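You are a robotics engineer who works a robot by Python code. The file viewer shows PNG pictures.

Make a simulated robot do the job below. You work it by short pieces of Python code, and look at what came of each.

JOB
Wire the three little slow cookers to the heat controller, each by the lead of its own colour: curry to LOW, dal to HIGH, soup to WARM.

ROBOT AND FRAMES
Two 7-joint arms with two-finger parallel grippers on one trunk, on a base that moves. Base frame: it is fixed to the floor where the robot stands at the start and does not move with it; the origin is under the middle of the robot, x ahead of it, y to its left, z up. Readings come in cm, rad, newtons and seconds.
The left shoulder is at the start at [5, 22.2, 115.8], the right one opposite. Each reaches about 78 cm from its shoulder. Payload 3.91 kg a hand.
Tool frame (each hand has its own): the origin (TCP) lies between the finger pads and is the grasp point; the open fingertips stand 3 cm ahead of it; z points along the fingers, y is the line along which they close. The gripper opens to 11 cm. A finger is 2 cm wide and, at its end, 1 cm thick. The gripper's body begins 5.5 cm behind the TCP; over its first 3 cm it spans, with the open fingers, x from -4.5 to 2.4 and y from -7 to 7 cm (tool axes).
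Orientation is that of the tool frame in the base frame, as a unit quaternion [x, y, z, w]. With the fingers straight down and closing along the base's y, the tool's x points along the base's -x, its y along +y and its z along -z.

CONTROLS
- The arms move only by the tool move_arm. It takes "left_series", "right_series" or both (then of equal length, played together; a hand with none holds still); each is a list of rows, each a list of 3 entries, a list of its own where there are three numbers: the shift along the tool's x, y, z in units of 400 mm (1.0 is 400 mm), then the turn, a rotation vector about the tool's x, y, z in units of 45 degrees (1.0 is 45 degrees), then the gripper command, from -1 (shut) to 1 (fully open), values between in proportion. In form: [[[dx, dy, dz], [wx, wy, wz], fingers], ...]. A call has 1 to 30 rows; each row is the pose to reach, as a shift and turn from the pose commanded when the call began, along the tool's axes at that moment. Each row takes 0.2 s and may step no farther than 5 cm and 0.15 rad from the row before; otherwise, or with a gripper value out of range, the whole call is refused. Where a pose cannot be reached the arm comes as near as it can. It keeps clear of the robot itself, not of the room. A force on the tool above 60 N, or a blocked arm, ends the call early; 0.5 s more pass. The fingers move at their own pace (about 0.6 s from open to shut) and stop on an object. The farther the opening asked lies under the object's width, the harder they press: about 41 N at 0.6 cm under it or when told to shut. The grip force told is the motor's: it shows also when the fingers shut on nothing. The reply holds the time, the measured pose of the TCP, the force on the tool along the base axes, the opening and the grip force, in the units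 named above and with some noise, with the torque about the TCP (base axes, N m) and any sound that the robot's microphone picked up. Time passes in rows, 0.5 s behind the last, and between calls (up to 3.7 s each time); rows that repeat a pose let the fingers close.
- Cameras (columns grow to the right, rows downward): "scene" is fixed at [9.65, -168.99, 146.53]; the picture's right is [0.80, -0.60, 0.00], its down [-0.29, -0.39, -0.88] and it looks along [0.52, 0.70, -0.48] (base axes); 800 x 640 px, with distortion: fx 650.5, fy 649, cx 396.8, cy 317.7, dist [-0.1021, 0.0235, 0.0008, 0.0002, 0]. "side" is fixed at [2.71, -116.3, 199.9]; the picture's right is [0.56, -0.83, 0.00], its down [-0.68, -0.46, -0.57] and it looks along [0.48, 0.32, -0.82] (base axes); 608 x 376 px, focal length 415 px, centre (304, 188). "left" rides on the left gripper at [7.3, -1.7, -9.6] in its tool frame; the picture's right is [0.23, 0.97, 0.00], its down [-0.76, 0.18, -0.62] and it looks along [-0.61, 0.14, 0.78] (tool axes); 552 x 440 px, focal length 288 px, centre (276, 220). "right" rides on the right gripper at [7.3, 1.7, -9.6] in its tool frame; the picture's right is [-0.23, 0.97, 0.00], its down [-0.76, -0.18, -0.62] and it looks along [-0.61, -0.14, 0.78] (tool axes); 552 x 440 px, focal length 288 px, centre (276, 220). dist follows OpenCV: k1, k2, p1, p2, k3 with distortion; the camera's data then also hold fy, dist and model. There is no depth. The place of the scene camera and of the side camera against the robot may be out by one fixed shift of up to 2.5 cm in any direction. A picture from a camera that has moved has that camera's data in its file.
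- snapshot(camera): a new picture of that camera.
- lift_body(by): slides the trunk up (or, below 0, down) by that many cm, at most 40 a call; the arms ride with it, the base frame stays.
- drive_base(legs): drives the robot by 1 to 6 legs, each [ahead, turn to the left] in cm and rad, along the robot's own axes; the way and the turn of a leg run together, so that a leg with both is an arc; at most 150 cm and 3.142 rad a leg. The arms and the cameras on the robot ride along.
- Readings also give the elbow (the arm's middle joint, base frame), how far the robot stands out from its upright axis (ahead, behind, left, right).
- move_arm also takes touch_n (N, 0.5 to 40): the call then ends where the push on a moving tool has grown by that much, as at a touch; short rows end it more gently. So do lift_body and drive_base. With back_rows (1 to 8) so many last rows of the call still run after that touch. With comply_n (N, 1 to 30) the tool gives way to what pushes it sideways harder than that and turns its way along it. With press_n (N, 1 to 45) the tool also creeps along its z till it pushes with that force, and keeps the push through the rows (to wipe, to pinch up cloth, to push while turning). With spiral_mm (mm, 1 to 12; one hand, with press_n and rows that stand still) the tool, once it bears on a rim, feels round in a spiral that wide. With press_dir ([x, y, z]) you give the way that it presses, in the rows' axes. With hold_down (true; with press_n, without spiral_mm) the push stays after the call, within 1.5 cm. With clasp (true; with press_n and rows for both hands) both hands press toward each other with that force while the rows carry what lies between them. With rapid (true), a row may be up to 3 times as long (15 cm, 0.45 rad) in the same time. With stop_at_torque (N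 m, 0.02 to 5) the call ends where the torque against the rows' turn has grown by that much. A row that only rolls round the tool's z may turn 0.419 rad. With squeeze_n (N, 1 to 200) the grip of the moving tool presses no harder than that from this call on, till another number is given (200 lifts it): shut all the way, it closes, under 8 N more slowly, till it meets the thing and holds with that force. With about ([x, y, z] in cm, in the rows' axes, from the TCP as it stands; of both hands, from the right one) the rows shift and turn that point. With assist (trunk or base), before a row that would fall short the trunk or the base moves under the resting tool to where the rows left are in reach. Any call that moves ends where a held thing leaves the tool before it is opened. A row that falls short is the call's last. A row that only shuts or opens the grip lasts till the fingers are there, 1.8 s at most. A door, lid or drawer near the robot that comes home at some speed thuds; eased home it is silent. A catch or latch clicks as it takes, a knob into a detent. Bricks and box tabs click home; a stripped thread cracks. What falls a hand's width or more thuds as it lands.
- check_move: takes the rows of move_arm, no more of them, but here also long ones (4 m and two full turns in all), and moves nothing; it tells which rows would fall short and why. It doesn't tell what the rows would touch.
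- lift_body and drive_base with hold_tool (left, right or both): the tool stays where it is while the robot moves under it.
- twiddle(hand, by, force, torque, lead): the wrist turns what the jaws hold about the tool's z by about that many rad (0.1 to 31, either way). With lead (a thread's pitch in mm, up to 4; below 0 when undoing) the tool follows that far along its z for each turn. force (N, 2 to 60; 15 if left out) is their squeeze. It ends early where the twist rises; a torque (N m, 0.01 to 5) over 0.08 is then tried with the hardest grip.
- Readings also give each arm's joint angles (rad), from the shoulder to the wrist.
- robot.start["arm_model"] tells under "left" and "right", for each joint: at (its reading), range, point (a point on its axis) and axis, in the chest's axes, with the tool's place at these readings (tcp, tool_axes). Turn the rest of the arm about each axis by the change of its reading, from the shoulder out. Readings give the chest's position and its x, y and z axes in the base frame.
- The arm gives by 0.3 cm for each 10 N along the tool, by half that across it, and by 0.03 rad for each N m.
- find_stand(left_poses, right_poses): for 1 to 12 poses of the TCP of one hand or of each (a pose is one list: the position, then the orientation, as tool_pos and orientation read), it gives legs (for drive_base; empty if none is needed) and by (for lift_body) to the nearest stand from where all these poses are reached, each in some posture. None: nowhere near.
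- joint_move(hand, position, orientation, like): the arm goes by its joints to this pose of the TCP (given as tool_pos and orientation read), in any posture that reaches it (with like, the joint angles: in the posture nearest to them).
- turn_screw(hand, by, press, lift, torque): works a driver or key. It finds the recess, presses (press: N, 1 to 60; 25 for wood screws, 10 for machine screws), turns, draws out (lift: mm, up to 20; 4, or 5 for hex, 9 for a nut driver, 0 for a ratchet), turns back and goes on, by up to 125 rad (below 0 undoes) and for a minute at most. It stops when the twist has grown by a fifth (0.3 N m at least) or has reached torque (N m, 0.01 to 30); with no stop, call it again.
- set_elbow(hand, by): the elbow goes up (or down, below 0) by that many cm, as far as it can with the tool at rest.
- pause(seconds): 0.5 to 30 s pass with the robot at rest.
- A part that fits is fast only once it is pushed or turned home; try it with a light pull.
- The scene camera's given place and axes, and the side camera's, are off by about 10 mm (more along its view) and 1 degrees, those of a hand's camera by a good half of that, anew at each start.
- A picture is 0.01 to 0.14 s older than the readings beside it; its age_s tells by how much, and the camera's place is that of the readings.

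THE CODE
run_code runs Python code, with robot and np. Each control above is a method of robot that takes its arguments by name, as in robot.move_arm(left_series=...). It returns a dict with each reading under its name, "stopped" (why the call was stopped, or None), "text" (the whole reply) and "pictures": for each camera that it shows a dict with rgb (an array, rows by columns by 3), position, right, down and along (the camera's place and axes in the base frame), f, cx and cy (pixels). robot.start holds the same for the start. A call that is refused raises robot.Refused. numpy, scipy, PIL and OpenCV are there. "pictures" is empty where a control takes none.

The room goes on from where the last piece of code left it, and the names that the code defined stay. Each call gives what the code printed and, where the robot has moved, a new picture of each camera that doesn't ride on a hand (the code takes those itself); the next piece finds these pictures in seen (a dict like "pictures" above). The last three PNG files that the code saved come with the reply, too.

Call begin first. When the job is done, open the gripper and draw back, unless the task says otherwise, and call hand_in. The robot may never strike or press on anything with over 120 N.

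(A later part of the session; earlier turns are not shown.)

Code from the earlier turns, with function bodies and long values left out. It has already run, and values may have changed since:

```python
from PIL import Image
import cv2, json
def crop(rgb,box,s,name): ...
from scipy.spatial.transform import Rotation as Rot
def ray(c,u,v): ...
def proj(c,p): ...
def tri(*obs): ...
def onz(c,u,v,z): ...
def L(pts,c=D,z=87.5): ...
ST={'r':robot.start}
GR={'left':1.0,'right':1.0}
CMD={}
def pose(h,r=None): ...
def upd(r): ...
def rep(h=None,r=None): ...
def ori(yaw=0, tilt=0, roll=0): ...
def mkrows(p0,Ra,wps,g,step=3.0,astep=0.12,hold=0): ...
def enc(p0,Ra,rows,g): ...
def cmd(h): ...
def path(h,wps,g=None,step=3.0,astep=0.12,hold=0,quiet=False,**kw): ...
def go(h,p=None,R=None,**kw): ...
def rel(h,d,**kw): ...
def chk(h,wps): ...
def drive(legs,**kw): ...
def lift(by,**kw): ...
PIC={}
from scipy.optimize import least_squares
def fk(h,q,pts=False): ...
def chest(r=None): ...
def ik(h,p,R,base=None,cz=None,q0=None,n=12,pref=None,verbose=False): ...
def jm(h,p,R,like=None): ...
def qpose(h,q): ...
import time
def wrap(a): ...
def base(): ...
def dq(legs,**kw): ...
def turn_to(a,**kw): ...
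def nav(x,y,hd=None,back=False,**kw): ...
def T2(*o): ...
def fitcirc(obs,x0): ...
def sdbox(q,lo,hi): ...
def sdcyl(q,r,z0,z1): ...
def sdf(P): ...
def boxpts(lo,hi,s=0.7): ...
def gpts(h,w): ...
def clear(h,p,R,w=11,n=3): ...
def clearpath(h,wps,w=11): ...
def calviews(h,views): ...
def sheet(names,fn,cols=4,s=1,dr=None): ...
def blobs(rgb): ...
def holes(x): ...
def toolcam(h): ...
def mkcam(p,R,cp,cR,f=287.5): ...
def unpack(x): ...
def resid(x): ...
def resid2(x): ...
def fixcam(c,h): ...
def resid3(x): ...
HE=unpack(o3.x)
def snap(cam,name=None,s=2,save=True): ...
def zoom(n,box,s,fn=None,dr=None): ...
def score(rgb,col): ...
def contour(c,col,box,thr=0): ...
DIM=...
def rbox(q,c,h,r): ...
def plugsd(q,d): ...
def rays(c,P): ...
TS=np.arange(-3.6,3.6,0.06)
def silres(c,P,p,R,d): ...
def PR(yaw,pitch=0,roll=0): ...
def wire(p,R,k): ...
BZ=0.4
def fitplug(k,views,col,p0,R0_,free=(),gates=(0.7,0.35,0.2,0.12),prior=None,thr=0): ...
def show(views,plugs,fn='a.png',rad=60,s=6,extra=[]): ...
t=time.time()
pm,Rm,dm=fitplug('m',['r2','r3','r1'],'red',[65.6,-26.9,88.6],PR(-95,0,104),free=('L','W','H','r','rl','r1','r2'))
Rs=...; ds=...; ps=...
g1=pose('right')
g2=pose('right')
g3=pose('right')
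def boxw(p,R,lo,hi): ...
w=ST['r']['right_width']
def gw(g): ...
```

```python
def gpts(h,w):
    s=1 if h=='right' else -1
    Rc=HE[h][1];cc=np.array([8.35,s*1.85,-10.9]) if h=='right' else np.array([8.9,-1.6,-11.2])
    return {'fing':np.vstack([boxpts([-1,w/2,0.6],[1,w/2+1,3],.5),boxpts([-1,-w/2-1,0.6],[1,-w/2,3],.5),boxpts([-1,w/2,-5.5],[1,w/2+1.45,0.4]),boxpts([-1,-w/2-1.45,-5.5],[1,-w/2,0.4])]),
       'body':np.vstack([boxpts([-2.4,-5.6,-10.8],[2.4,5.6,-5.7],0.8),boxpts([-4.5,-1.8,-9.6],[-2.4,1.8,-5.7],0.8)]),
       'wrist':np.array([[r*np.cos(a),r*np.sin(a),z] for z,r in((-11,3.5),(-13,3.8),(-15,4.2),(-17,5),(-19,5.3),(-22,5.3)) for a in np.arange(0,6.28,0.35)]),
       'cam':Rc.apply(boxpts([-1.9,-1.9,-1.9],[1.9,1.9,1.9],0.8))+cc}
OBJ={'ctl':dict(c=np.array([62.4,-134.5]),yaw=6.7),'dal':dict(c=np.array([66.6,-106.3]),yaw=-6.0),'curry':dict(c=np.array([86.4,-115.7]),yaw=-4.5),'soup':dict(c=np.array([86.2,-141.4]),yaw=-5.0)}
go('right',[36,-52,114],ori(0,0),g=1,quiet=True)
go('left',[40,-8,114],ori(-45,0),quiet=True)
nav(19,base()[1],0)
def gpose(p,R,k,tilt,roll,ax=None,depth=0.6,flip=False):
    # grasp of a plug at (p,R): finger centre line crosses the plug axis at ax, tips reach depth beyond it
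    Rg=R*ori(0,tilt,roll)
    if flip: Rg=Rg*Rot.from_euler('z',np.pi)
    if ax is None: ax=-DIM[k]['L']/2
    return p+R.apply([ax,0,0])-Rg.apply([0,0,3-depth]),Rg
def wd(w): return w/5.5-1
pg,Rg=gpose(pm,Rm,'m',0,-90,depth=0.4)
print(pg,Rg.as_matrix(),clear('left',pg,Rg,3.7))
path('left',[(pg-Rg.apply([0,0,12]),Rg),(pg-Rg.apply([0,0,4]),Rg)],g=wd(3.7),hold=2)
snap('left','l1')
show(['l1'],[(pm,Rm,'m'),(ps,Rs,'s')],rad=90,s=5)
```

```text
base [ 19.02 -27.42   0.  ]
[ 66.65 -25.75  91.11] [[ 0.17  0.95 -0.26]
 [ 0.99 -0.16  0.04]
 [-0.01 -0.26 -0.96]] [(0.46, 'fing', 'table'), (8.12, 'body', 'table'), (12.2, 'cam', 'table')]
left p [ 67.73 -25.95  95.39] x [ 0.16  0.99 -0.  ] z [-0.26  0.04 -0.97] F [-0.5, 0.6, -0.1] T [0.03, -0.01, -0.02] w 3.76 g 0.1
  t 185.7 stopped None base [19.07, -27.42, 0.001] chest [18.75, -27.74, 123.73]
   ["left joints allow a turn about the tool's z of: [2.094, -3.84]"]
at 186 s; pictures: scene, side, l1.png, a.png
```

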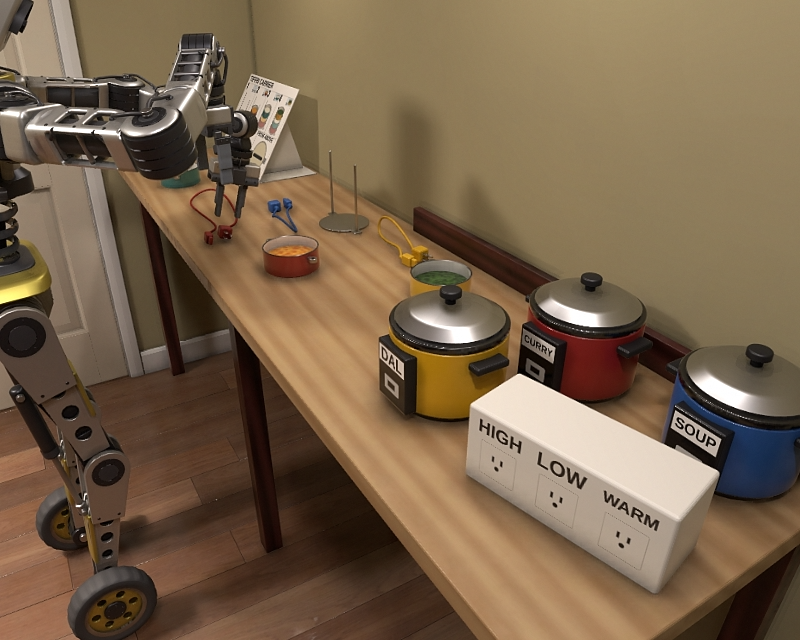

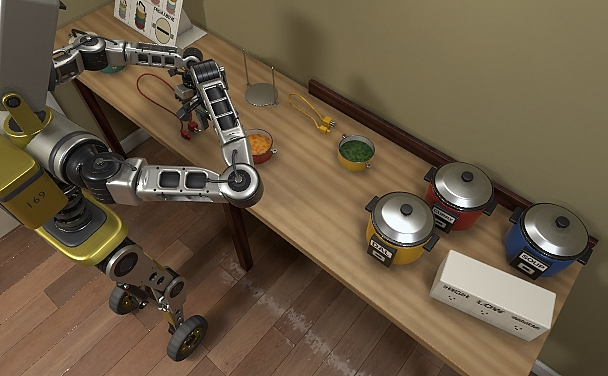

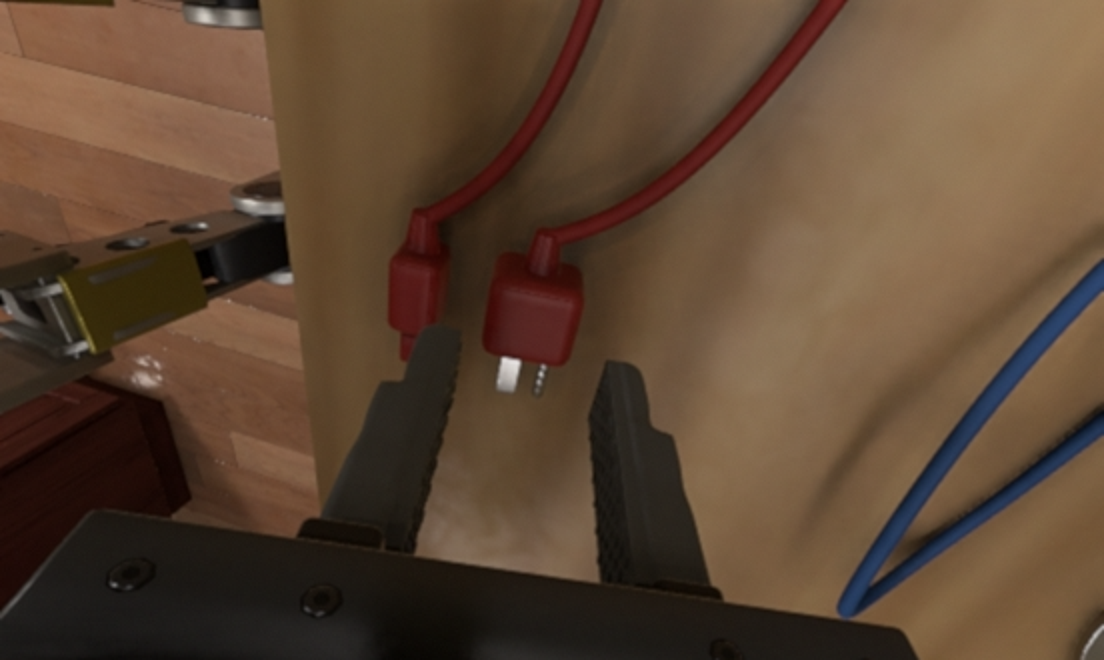

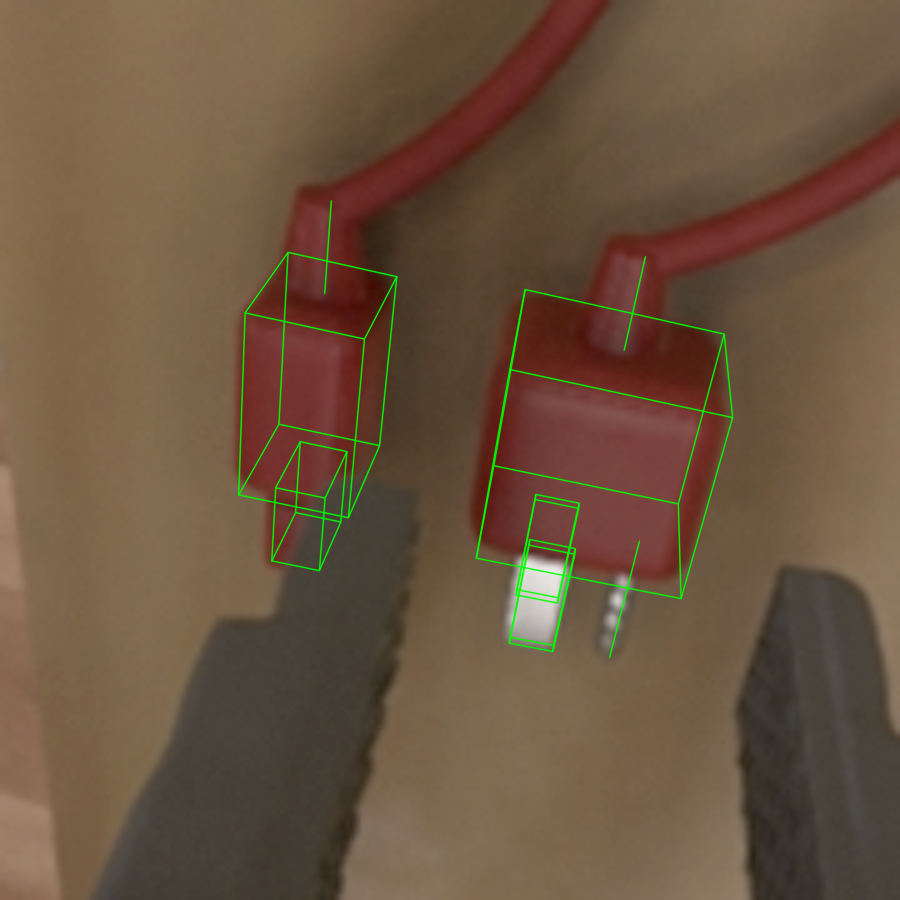

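```python
def path(h,wps,g=None,step=3.0,astep=0.12,hold=0,quiet=False,blend=0.65,**kw):
    if g is not None: GR[h]=g
    p0,Ra=cmd(h);rows=mkrows(p0,Ra,wps,GR[h],step,astep,hold)
    while rows:
        ch,rows=rows[:30],rows[30:]
        r=upd(robot.move_arm(**{h+'_series':enc(p0,Ra,ch,GR[h])},**kw))
        p0,Ra=ch[-1];pm_,Rm_=pose(h)
        bad=np.linalg.norm(pm_-p0)>0.8 or (Rm_.inv()*Ra).magnitude()>0.06
        if r['stopped'] or bad or 'press_n' in kw or 'comply_n' in kw or 'out of reach' in r['text']:
            CMD.pop(h,None);quiet=False
            if bad: print('!! off target',pm_-p0,(Rm_.inv()*Ra).magnitude())
            ST['ok']=False;break
        ST['ok']=True
        if not rows: p0,Ra=p0+blend*(pm_-p0),Ra*Rot.from_rotvec(blend*(Ra.inv()*Rm_).as_rotvec())
        CMD[h]=(p0,Ra)
    if not quiet: rep(h)
    return r
def fine(h,p,R,n=2,**kw):
    for i in range(n): r=go(h,p,R,hold=1,quiet=True,blend=0.6,**kw)
    return r
def grip(h,g,n=5,**kw):
    return go(h,g=g,hold=n,blend=0,**kw)
pg2=pg+[-0.05,0,0]
fine('left',pg2-Rg.apply([0,0,3]),Rg)
go('left',pg2,Rg,step=0.5,touch_n=4,hold=1)
snap('left','l2')
```

```text
left p [ 66.42 -25.53  91.13] x [ 0.17  0.99 -0.01] z [-0.27  0.03 -0.96] F [0.1, -0.6, -0.3] T [0.01, 0.0, -0.02] w 3.76 g 0.0
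  t 189.4 stopped None base [19.07, -27.42, 0.001] chest [18.75, -27.74, 123.73]
   ["left joints allow a turn about the tool's z of: [2.094, -3.84]"]
at 189 s; pictures: scene, side, l2.png
```

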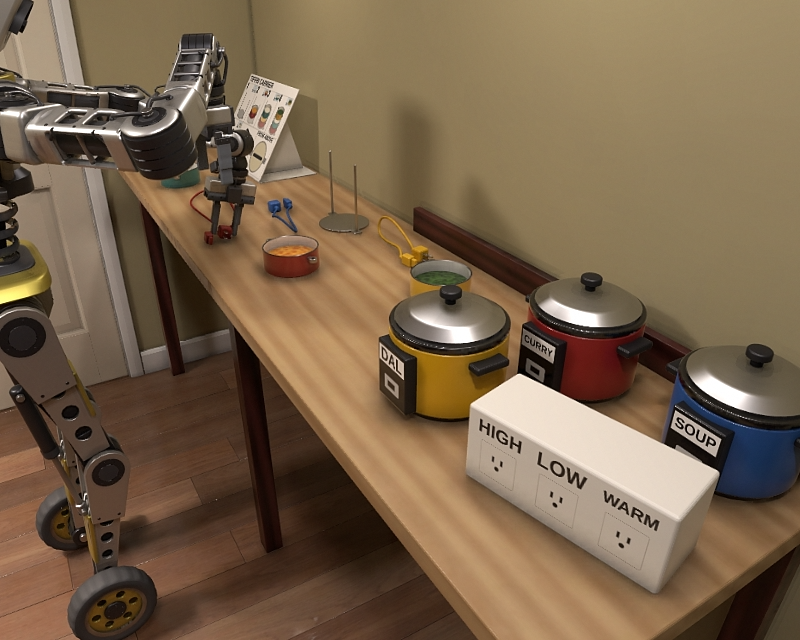

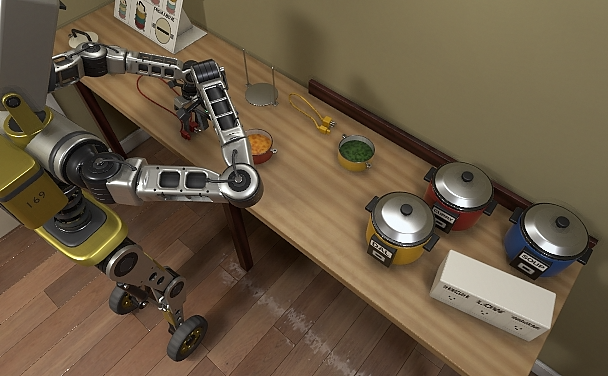

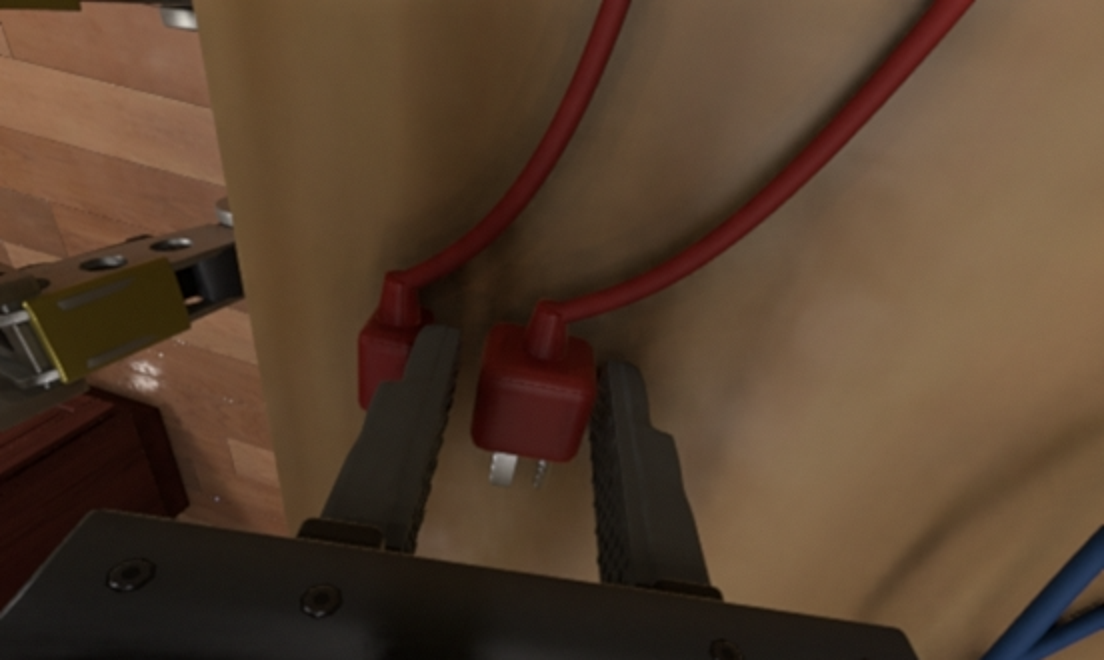

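```python
grip('left',-1)
snap('left','l3')
rel('left',[1,0,8],step=1.0,hold=2)
snap('left','l4')
c=snap('scene');crop(c['rgb'],(150,130,320,280),5,'a.png')
```

```text
left p [ 66.42 -25.53  91.12] x [ 0.17  0.99 -0.01] z [-0.27  0.03 -0.96] F [0.6, 0.6, -0.3] T [0.01, -0.01, 0.01] w 2.89 g 40.8
  t 191.0 stopped None base [19.07, -27.42, 0.001] chest [18.75, -27.74, 123.73]
   ["left joints allow a turn about the tool's z of: [2.094, -3.84]"]
left p [ 67.44 -25.68  99.01] x [ 0.17  0.99 -0.01] z [-0.27  0.03 -0.96] F [0.4, 0.1, -0.8] T [0.01, 0.01, 0.03] w 2.89 g 41.2
  t 193.3 stopped None base [19.07, -27.42, 0.001] chest [18.76, -27.68, 123.74]
   ["left joints allow a turn about the tool's z of: [2.094, -3.84]"]
at 193 s; pictures: scene, side, l3.png, l4.png, a.png
```

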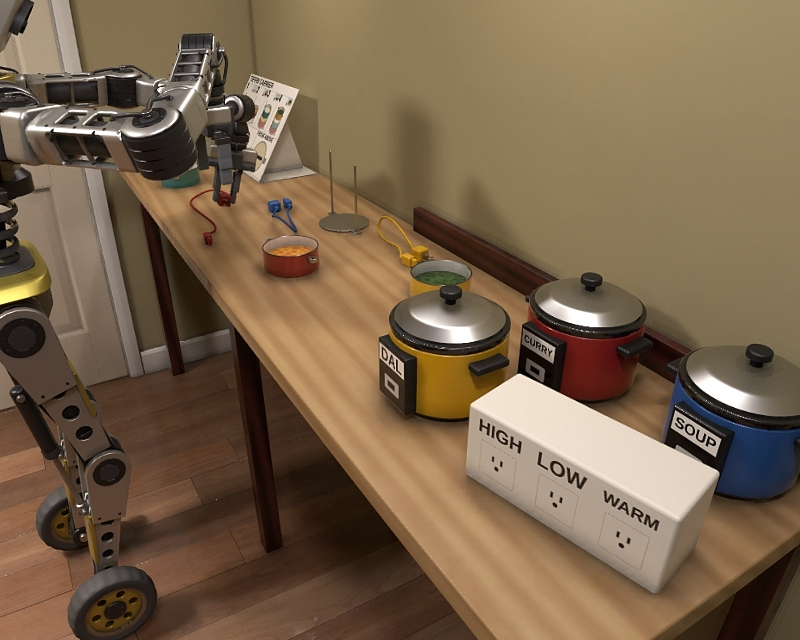

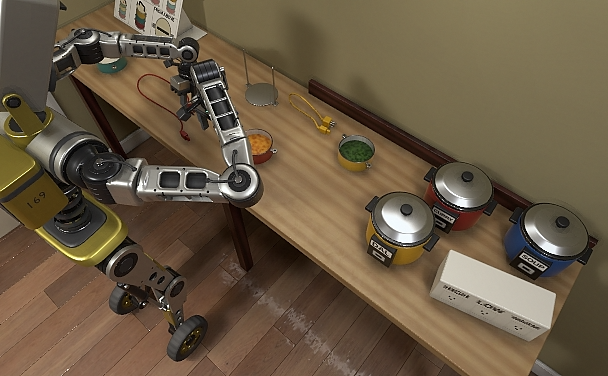

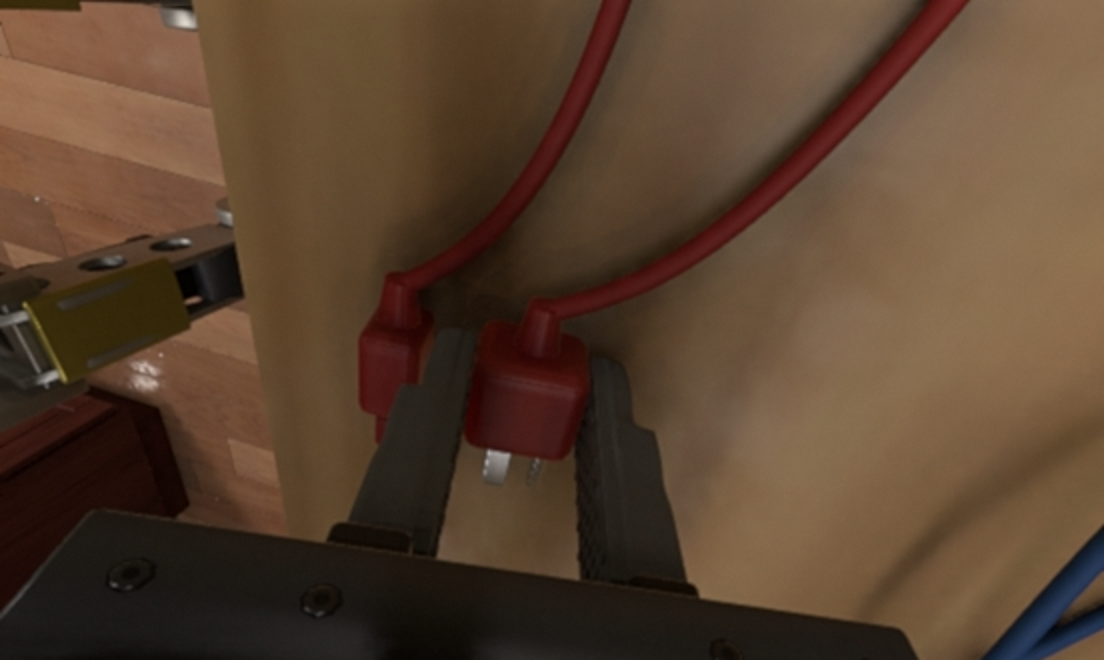

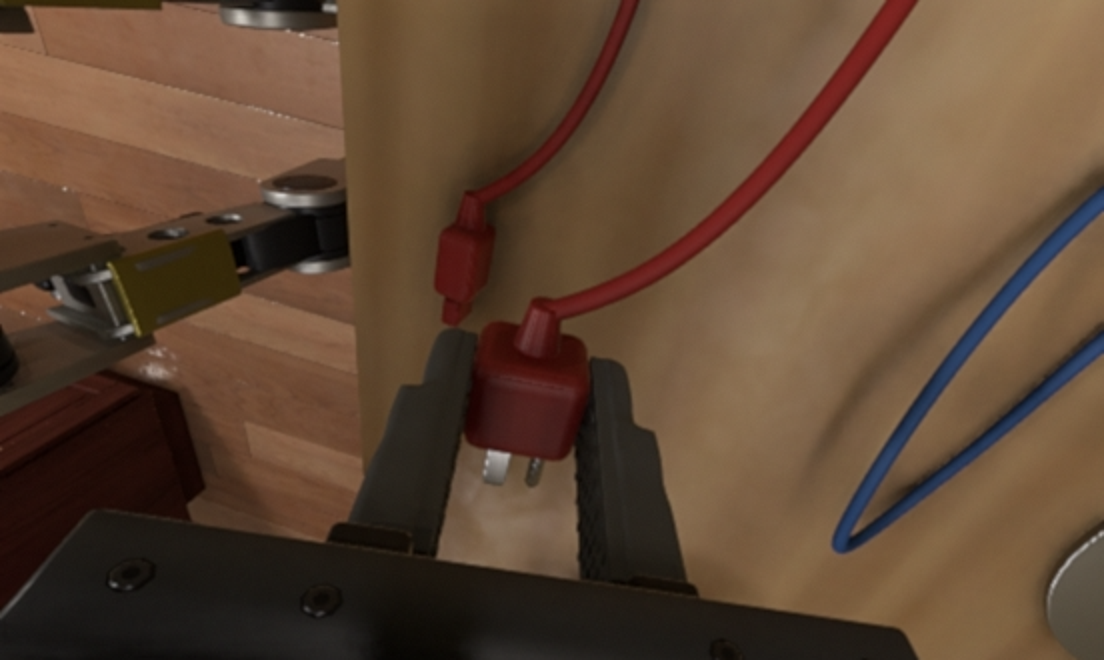

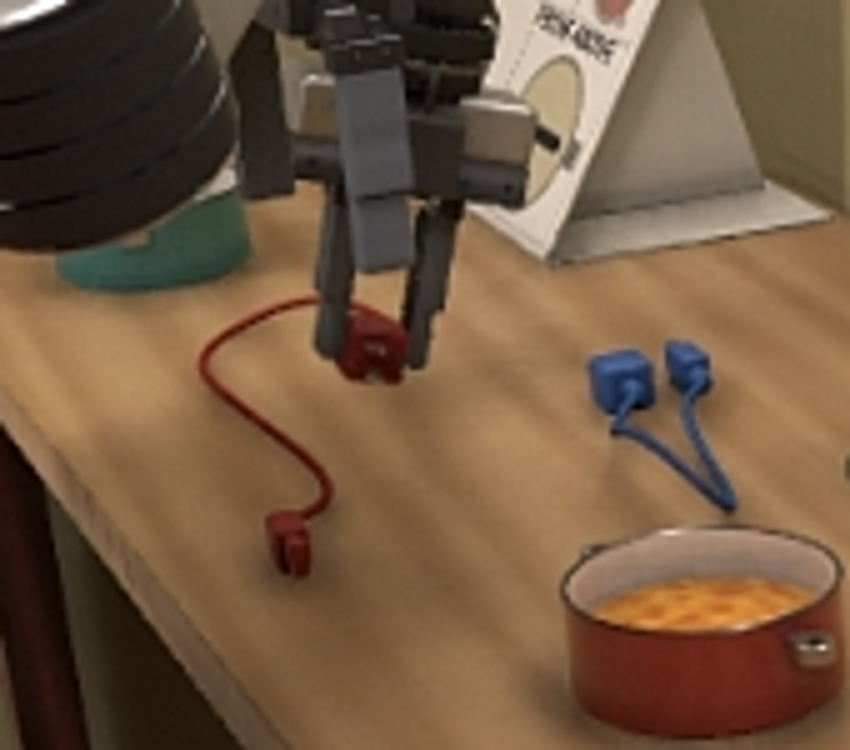

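```python
pd=pg2+[3.0,-0.5,0]
go('left',pd+[0,0,1.5],Rg,step=1.0,quiet=True)
go('left',pd+[0,0,0.05],Rg,step=0.4,touch_n=3,quiet=True)
grip('left',wd(4.2),quiet=True)
path('left',[(pd-Rg.apply([0,0,5]),Rg)],step=1.5,quiet=True,hold=2)
snap('left','l5')
path('left',[([66,-15,104],ori(-90,5)),([62,0,106],ori(-80,20))],quiet=True)
path('right',[([66,-38,104],ori(0,0)),([65,-30,99],ori(30,0))],quiet=True,hold=2)
snap('right','r5');rep()
```

```text
left p [ 62.03   0.08 106.  ] x [-0.16  0.92 -0.35] z [ 0.06 -0.34 -0.94] F [-0.9, -0.3, 0.3] T [0.0, 0.02, 0.0] w 4.18 g 0.1
right p [ 65.14 -29.85  99.39] x [-0.87 -0.5  -0.  ] z [ 0. -0. -1.] F [0.0, -0.1, -0.2] T [0.02, -0.02, 0.04] w 11.01 g 0.1
  t 205.8 stopped None base [19.07, -27.42, 0.001] chest [18.72, -27.79, 123.94]
   ["right joints allow a turn about the tool's z of: [2.443, -3.665]"]
at 206 s; pictures: scene, side, l5.png, r5.png
```

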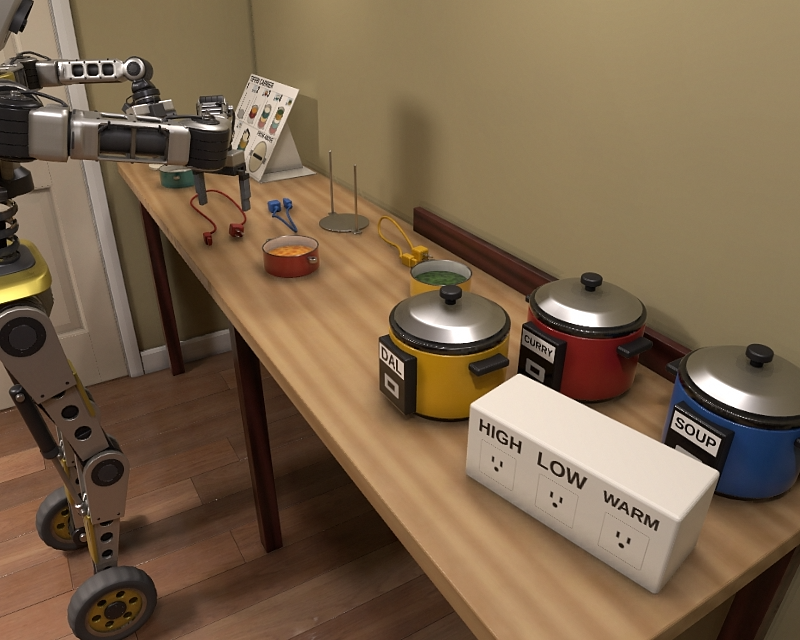

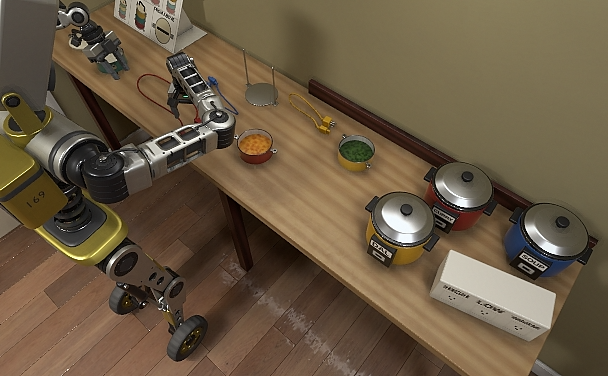

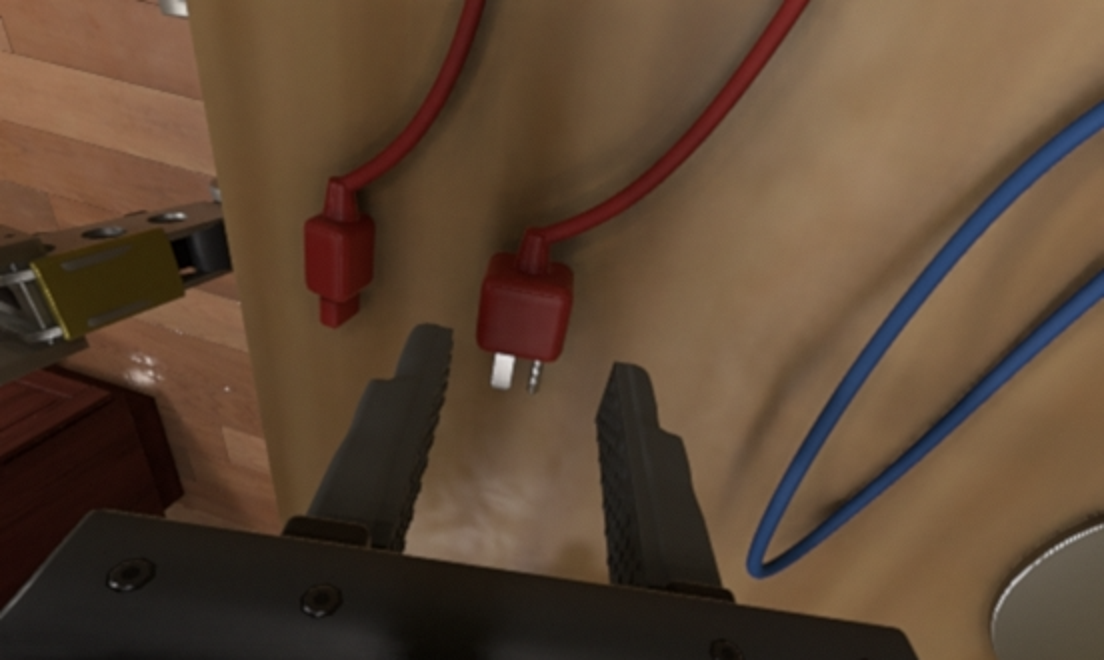

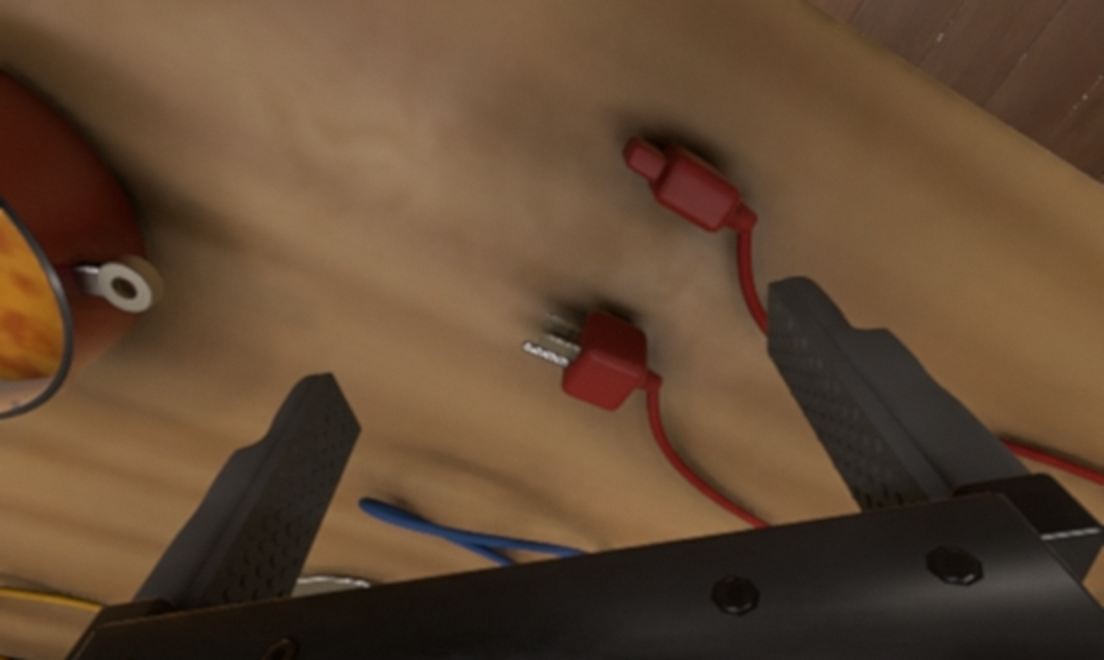

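```python
TS=np.arange(-3.2,3.2,0.1)
t=time.time()
pm,Rm,_=fitplug('m',['l5','r5'],'red',pm+[2.9,-0.5,0],Rm)
ps,Rs,_=fitplug('s',['l5','r5'],'red',ps,PR(-99,0,95))
print(time.time()-t)
show(['l5','r5'],[(pm,Rm,'m'),(ps,Rs,'s')],rad=85,s=5)
DIM['m']['H']=2.85
pA,RA=gpose(pm,Rm,'m',-30,-90,ax=-0.35,depth=0.4)
print(pA,clear('right',pA,RA,3.8));ik('right',pA,RA,verbose=True,n=0,q0=ST['r']['right_joint angles'])
pA,RA=gpose(pm,Rm,'m',-30,-90,ax=-0.35,depth=0.4,flip=True)
print(pA,clear('right',pA,RA,3.8));ik('right',pA,RA,verbose=True,n=0,q0=ST['r']['right_joint angles'])
```

```text
m p [ 68.58 -27.55  88.53] ypr [-96.2   9.   85.3] {} n [146, 106] rms 0.059
s p [ 61.42 -26.81  88.54] ypr [-100.8   -0.2   92.7] {} n [163, 111] rms 0.041
6.410161733627319
[ 68.63 -28.85  90.59] [(0.41, 'fing', 'table'), (5.0, 'body', 'rbowl'), (5.03, 'body', 'table')]
   0.003 [ 0.9   0.37 -1.08  1.26  1.47 -1.12  2.3 ] elbow [ 46.37 -59.14 106.92]
[ 68.63 -28.85  90.59] [(-0.32, 'cam', 'rbowl'), (0.41, 'fing', 'table'), (4.27, 'cam', 'table')]
   0.0007 [ 0.93  0.38 -1.14  1.26  1.51 -1.09 -0.83] elbow [ 46.72 -59.49 107.6 ]
at 206 s; pictures: a.png
```

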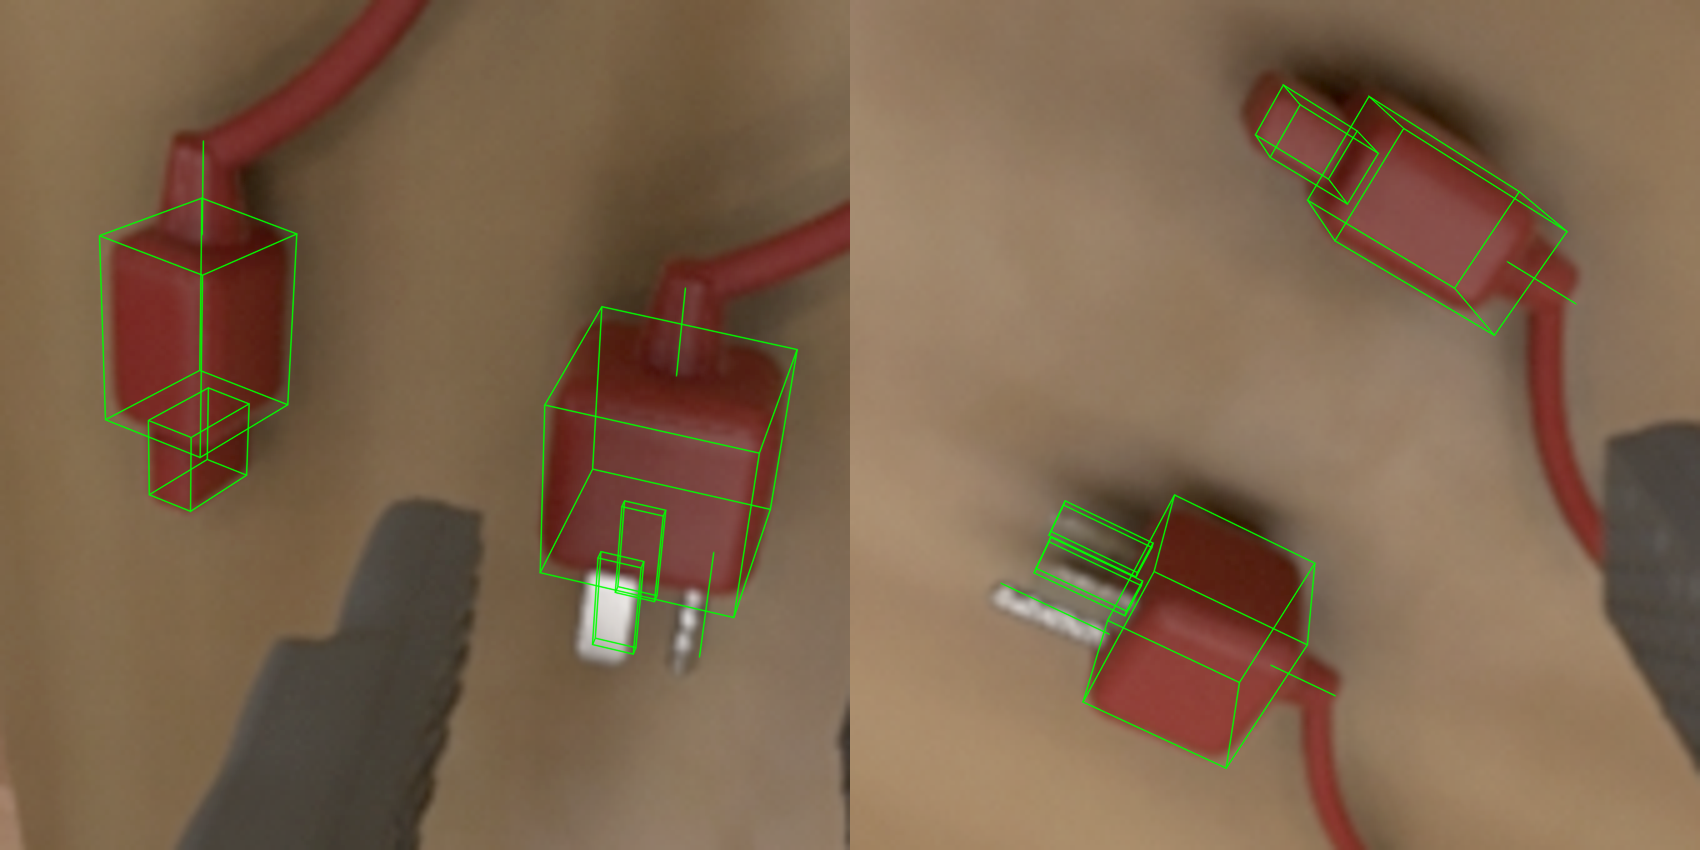

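```python
A=[]
for i in range(12):
    upd(robot.pause(seconds=0.5));A.append(np.r_[pose('right')[0],pose('left')[0],pose('right')[1].as_rotvec(),ST['r']['chest position']])
A=np.array(A);np.set_printoptions(precision=3);print(A);print(A.std(0));np.set_printoptions(precision=2)
print(CMD['right'][0],CMD['left'][0])
snap('right','r6',save=False)
d=np.abs(PIC['r6']['rgb'].astype(float)-PIC['r5']['rgb']).mean(2);print(d.mean())
im=np.hstack([zoom('r5',(250,55,400,215),5),zoom('r6',(250,55,400,215),5)]);Image.fromarray(im).save('a.png')
```

```text
[[ 65.15  -29.86   99.38   62.03    0.08  106.     -0.813   3.031  -0.003  18.72  -27.79  123.94 ]
 [ 65.15  -29.86   99.37   62.03    0.08  106.     -0.813   3.031  -0.003  18.72  -27.79  123.94 ]
 [ 65.15  -29.86   99.37   62.03    0.08  106.     -0.813   3.031  -0.003  18.72  -27.79  123.94 ]
 [ 65.15  -29.86   99.37   62.03    0.08  106.     -0.813   3.031  -0.003  18.72  -27.79  123.94 ]
 [ 65.15  -29.86   99.37   62.03    0.08  106.     -0.813   3.031  -0.003  18.72  -27.79  123.94 ]
 [ 65.15  -29.86   99.37   62.03    0.08  106.     -0.813   3.031  -0.003  18.72  -27.79  123.94 ]
 [ 65.15  -29.86   99.37   62.03    0.08  106.     -0.813   3.031  -0.003  18.72  -27.79  123.94 ]
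 [ 65.15  -29.86   99.37   62.03    0.08  106.     -0.813   3.031  -0.003  18.72  -27.79  123.94 ]
 [ 65.15  -29.86   99.37   62.03    0.08  106.     -0.813   3.031  -0.003  18.72  -27.79  123.94 ]
 [ 65.15  -29.86   99.37   62.03    0.08  106.     -0.813   3.031  -0.003  18.72  -27.79  123.94 ]
 [ 65.15  -29.86   99.37   62.03    0.08  106.     -0.813   3.031  -0.003  18.72  -27.79  123.94 ]
 [ 65.15  -29.86   99.37   62.03    0.08  106.     -0.813   3.031  -0.003  18.72  -27.79  123.94 ]]
[0.    0.    0.003 0.    0.    0.    0.    0.    0.    0.    0.    0.   ]
[ 65.09 -29.9   99.25] [ 62.     0.05 105.94]
2.2987250219587176
at 212 s; pictures: scene, side, a.png
```

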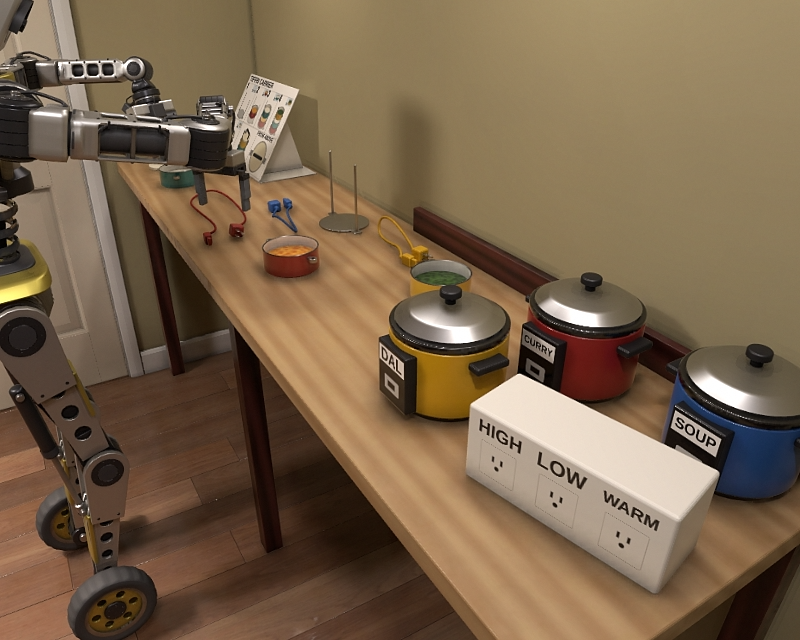

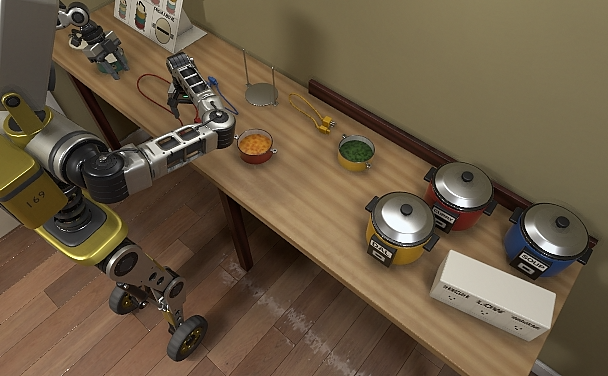

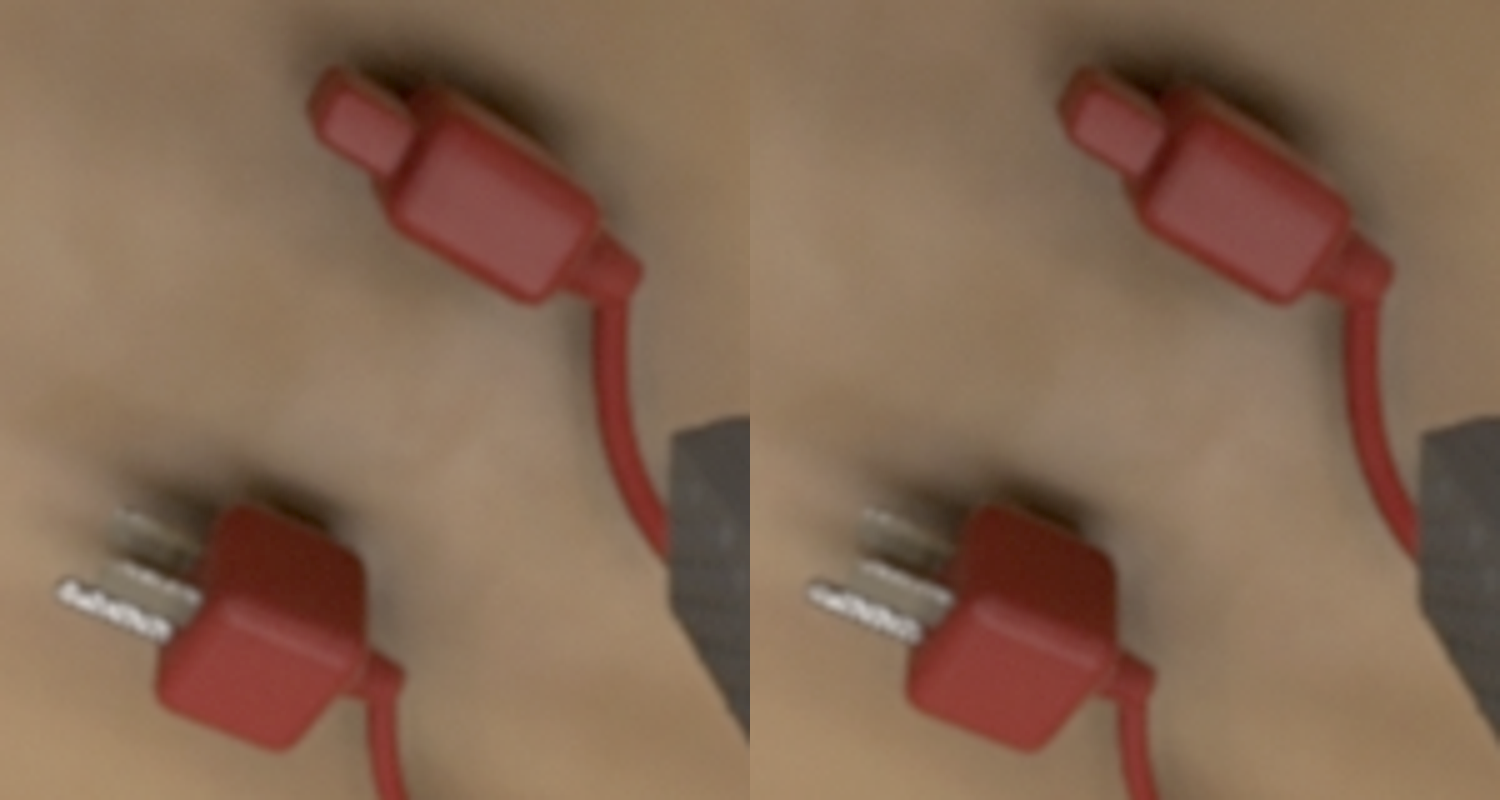

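```python
def fitplug(k,views,col,p0,R0_,gates=(0.7,0.35,0.18,0.12),prior=None,thr=0,sig=None,sp=1.0,sr=0.3,off=0.03):
    d=DIM[k];p=np.array(p0,float);R=R0_;Ps=[];nv=len(views);sig=sig or [0.1]*nv
    for n in views:
        c=PIC[n];q=proj(c,p+R.apply([-1.3,0,0]));rad=4.2*c['f']/np.linalg.norm(p-c['position'])
        Ps.append(contour(c,col,(int(max(0,q[0]-rad)),int(max(0,q[1]-rad)),int(min(552,q[0]+rad)),int(min(440,q[1]+rad))),thr))
    x=np.zeros(6+3*nv)
    def un(x,i=None): return p+x[:3]+(0 if i is None else x[6+3*i:9+3*i]),R*Rot.from_rotvec(x[3:6]),d
    for g in gates:
        sel=[P[np.abs(silres(PIC[n],P,*un(x,i))-off)<g] for i,(n,P) in enumerate(zip(views,Ps))]
        def res(x):
            r=[(silres(PIC[n],P,*un(x,i))-off)/0.03 for i,(n,P) in enumerate(zip(views,sel))]
            r=np.concatenate(r);r=np.sign(r)*np.sqrt(np.log1p(r*r))*0.5
            return np.r_[r,x[:3]/sp,x[3:6]/sr,x[6:]/np.repeat(sig,3),prior(*un(x)[:2]) if prior else []]
        o=least_squares(res,x,x_scale=0.1,max_nfev=20);x=o.x
    e=np.concatenate([silres(PIC[n],P,*un(x,i)) for i,(n,P) in enumerate(zip(views,sel))])
    global SH;SH={n:x[6+3*i:9+3*i] for i,n in enumerate(views)}
    p,R,d=un(x)
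    print(k,'p',p,'ypr',R.as_euler('ZYX',degrees=True).round(1),'n',[len(s) for s in sel],'mean/rms',e.mean().round(3),e.std().round(3),'shifts',x[6:].round(2))
    return p,R
def show(views,plugs,fn='a.png',rad=60,s=6,extra=[],sh=True):
    ims=[]
    for n in views:
        c=PIC[n];q=proj(c,np.mean([p+R.apply([-0.8,0,0]) for p,R,k in plugs],0)).round().astype(int);q=np.clip(q,rad,[552-rad,440-rad])
        dd=SH.get(n,0) if sh else 0
        ims.append(zoom(n,(q[0]-rad,q[1]-rad,q[0]+rad,q[1]+rad),s,dr=[(wire(p+dd,R,k),(0,255,0)) for p,R,k in plugs]+extra))
    Image.fromarray(np.hstack(ims)).save(fn)
DIM['m']['H']=2.8
flat=lambda p,R:[R.apply([1,0,0])[2]/0.03]
ps,Rs=fitplug('s',['l5','r5'],'red',ps,PR(-99,0,95),prior=flat)
show(['l5','r5'],[(ps,Rs,'s')],'b.png',rad=50,s=7)
pm,Rm=fitplug('m',['l5','r5'],'red',pm,PR(-99,0,78),prior=flat)
show(['l5','r5'],[(pm,Rm,'m')],rad=50,s=7)
```

```text
s p [ 61.34 -26.95  88.32] ypr [-101.2    0.3   92.4] n [166, 144] mean/rms 0.034 0.033 shifts [-0.04  0.08  0.03  0.04 -0.08 -0.03]
m p [ 68.6  -27.55  88.57] ypr [-97.8   0.1  77.2] n [179, 117] mean/rms 0.022 0.038 shifts [-0.14  0.01  0.05  0.14 -0.01 -0.05]
at 212 s; pictures: b.png, a.png
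```

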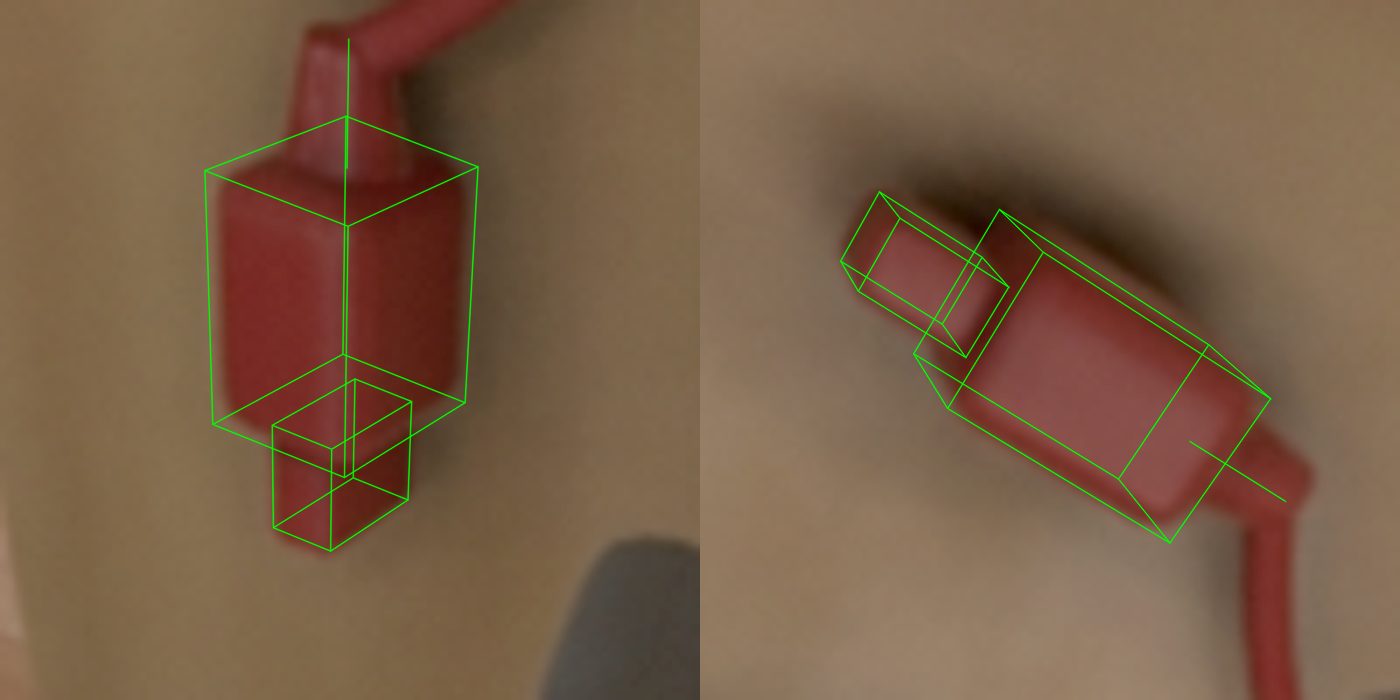

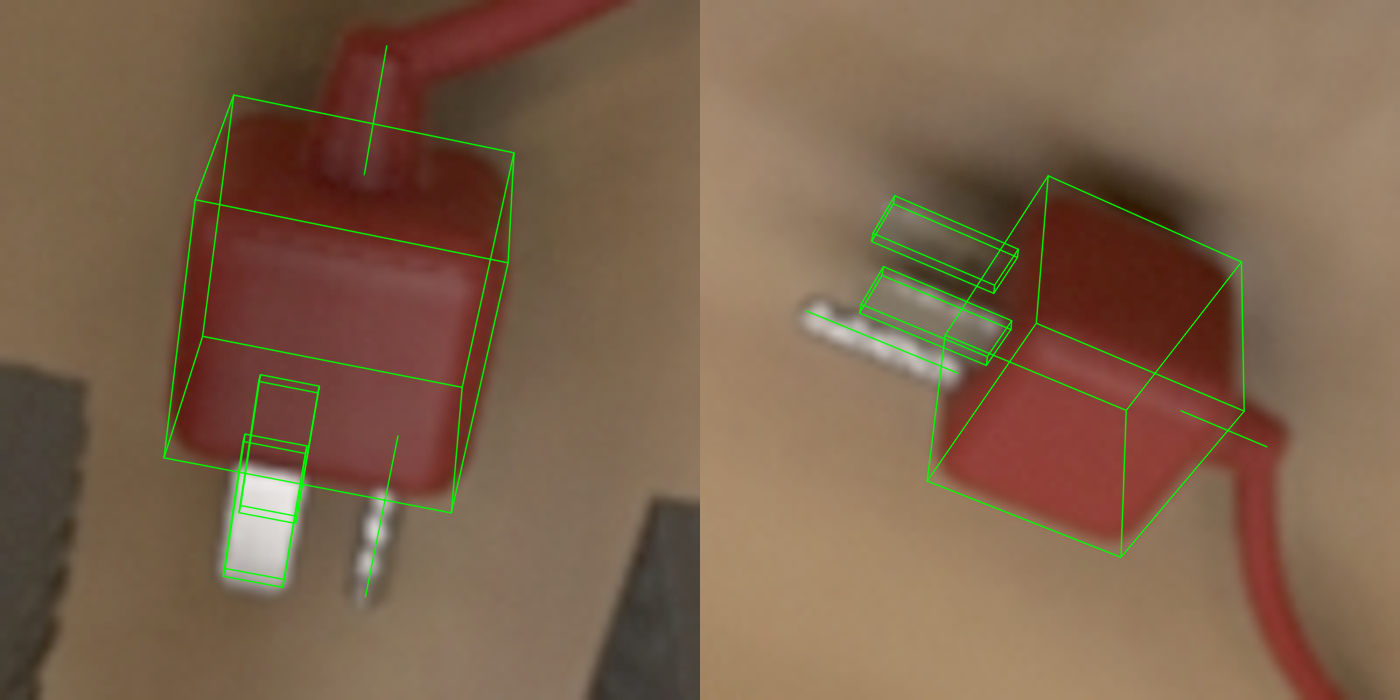

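```python
from scipy.spatial import cKDTree
def hh(pl,Rl,wl,pr,Rr,wr):
    GL={k:Rl.apply(v)+pl for k,v in gpts('left',wl).items()};GRr={k:Rr.apply(v)+pr for k,v in gpts('right',wr).items()}
    return sorted((round(float(cKDTree(a).query(b)[0].min()),2),ka,kb) for ka,a in GL.items() for kb,b in GRr.items())[:4]
for yaw,roll in ((-90,55),(-70,55),(-90,70),(-70,45)):
    P_=np.array([66,-26,104.]);R_=PR(yaw,0,roll)
    a=gpose(P_,R_,'m',-30,-90,ax=-0.35,depth=0.4);b=gpose(P_,R_,'m',20,0,ax=-1.8,depth=0.9)
    print(yaw,roll,hh(*b,3.6,*a,2.9))
    ik('right',*a,verbose=True,n=0,q0=[0.9,0.4,-1.1,1.3,1.5,-1.1,2.3]);ik('left',*b,verbose=True,n=0,q0=ST['r']['left_joint angles'])
```

```text
-90 55 [(0.67, 'fing', 'fing'), (5.45, 'body', 'body'), (5.65, 'body', 'fing'), (5.98, 'fing', 'body')]
   0.0097 [ 1.42  0.16 -1.42  0.85  2.16 -1.64  2.44] elbow [ 53.02 -52.93 119.81]
   0.0031 [ 0.95  0.65 -1.25  2.22  0.27 -1.26 -0.26] elbow [ 44.4   10.87 109.97]
-70 55 [(0.67, 'fing', 'fing'), (5.45, 'body', 'body'), (5.65, 'body', 'fing'), (5.98, 'fing', 'body')]
   0.0622 [ 1.51 -0.23 -1.84  0.18  2.42 -1.98  1.89] elbow [ 52.14 -41.55 121.77]
   0.0058 [ 1.35  0.45 -1.69  2.17  0.29 -1.63  0.34] elbow [ 50.77   5.53 117.67]
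-90 70 [(0.67, 'fing', 'fing'), (5.45, 'body', 'body'), (5.65, 'body', 'fing'), (5.98, 'fing', 'body')]
   0.0071 [ 1.46  0.31 -1.46  1.19  2.03 -1.4   2.5 ] elbow [ 52.4  -57.28 120.91]
   0.0029 [ 0.64  0.62 -1.13  2.23 -0.17 -1.14 -0.37] elbow [ 39.74  10.07 104.17]
-70 45 [(0.67, 'fing', 'fing'), (5.45, 'body', 'body'), (5.65, 'body', 'fing'), (5.98, 'fing', 'body')]
   none
   0.0043 [ 1.51  0.48 -1.73  2.15  0.57 -1.48  0.42] elbow [ 51.11   6.27 121.84]
at 212 s; pictures: none, as the robot has not moved
```

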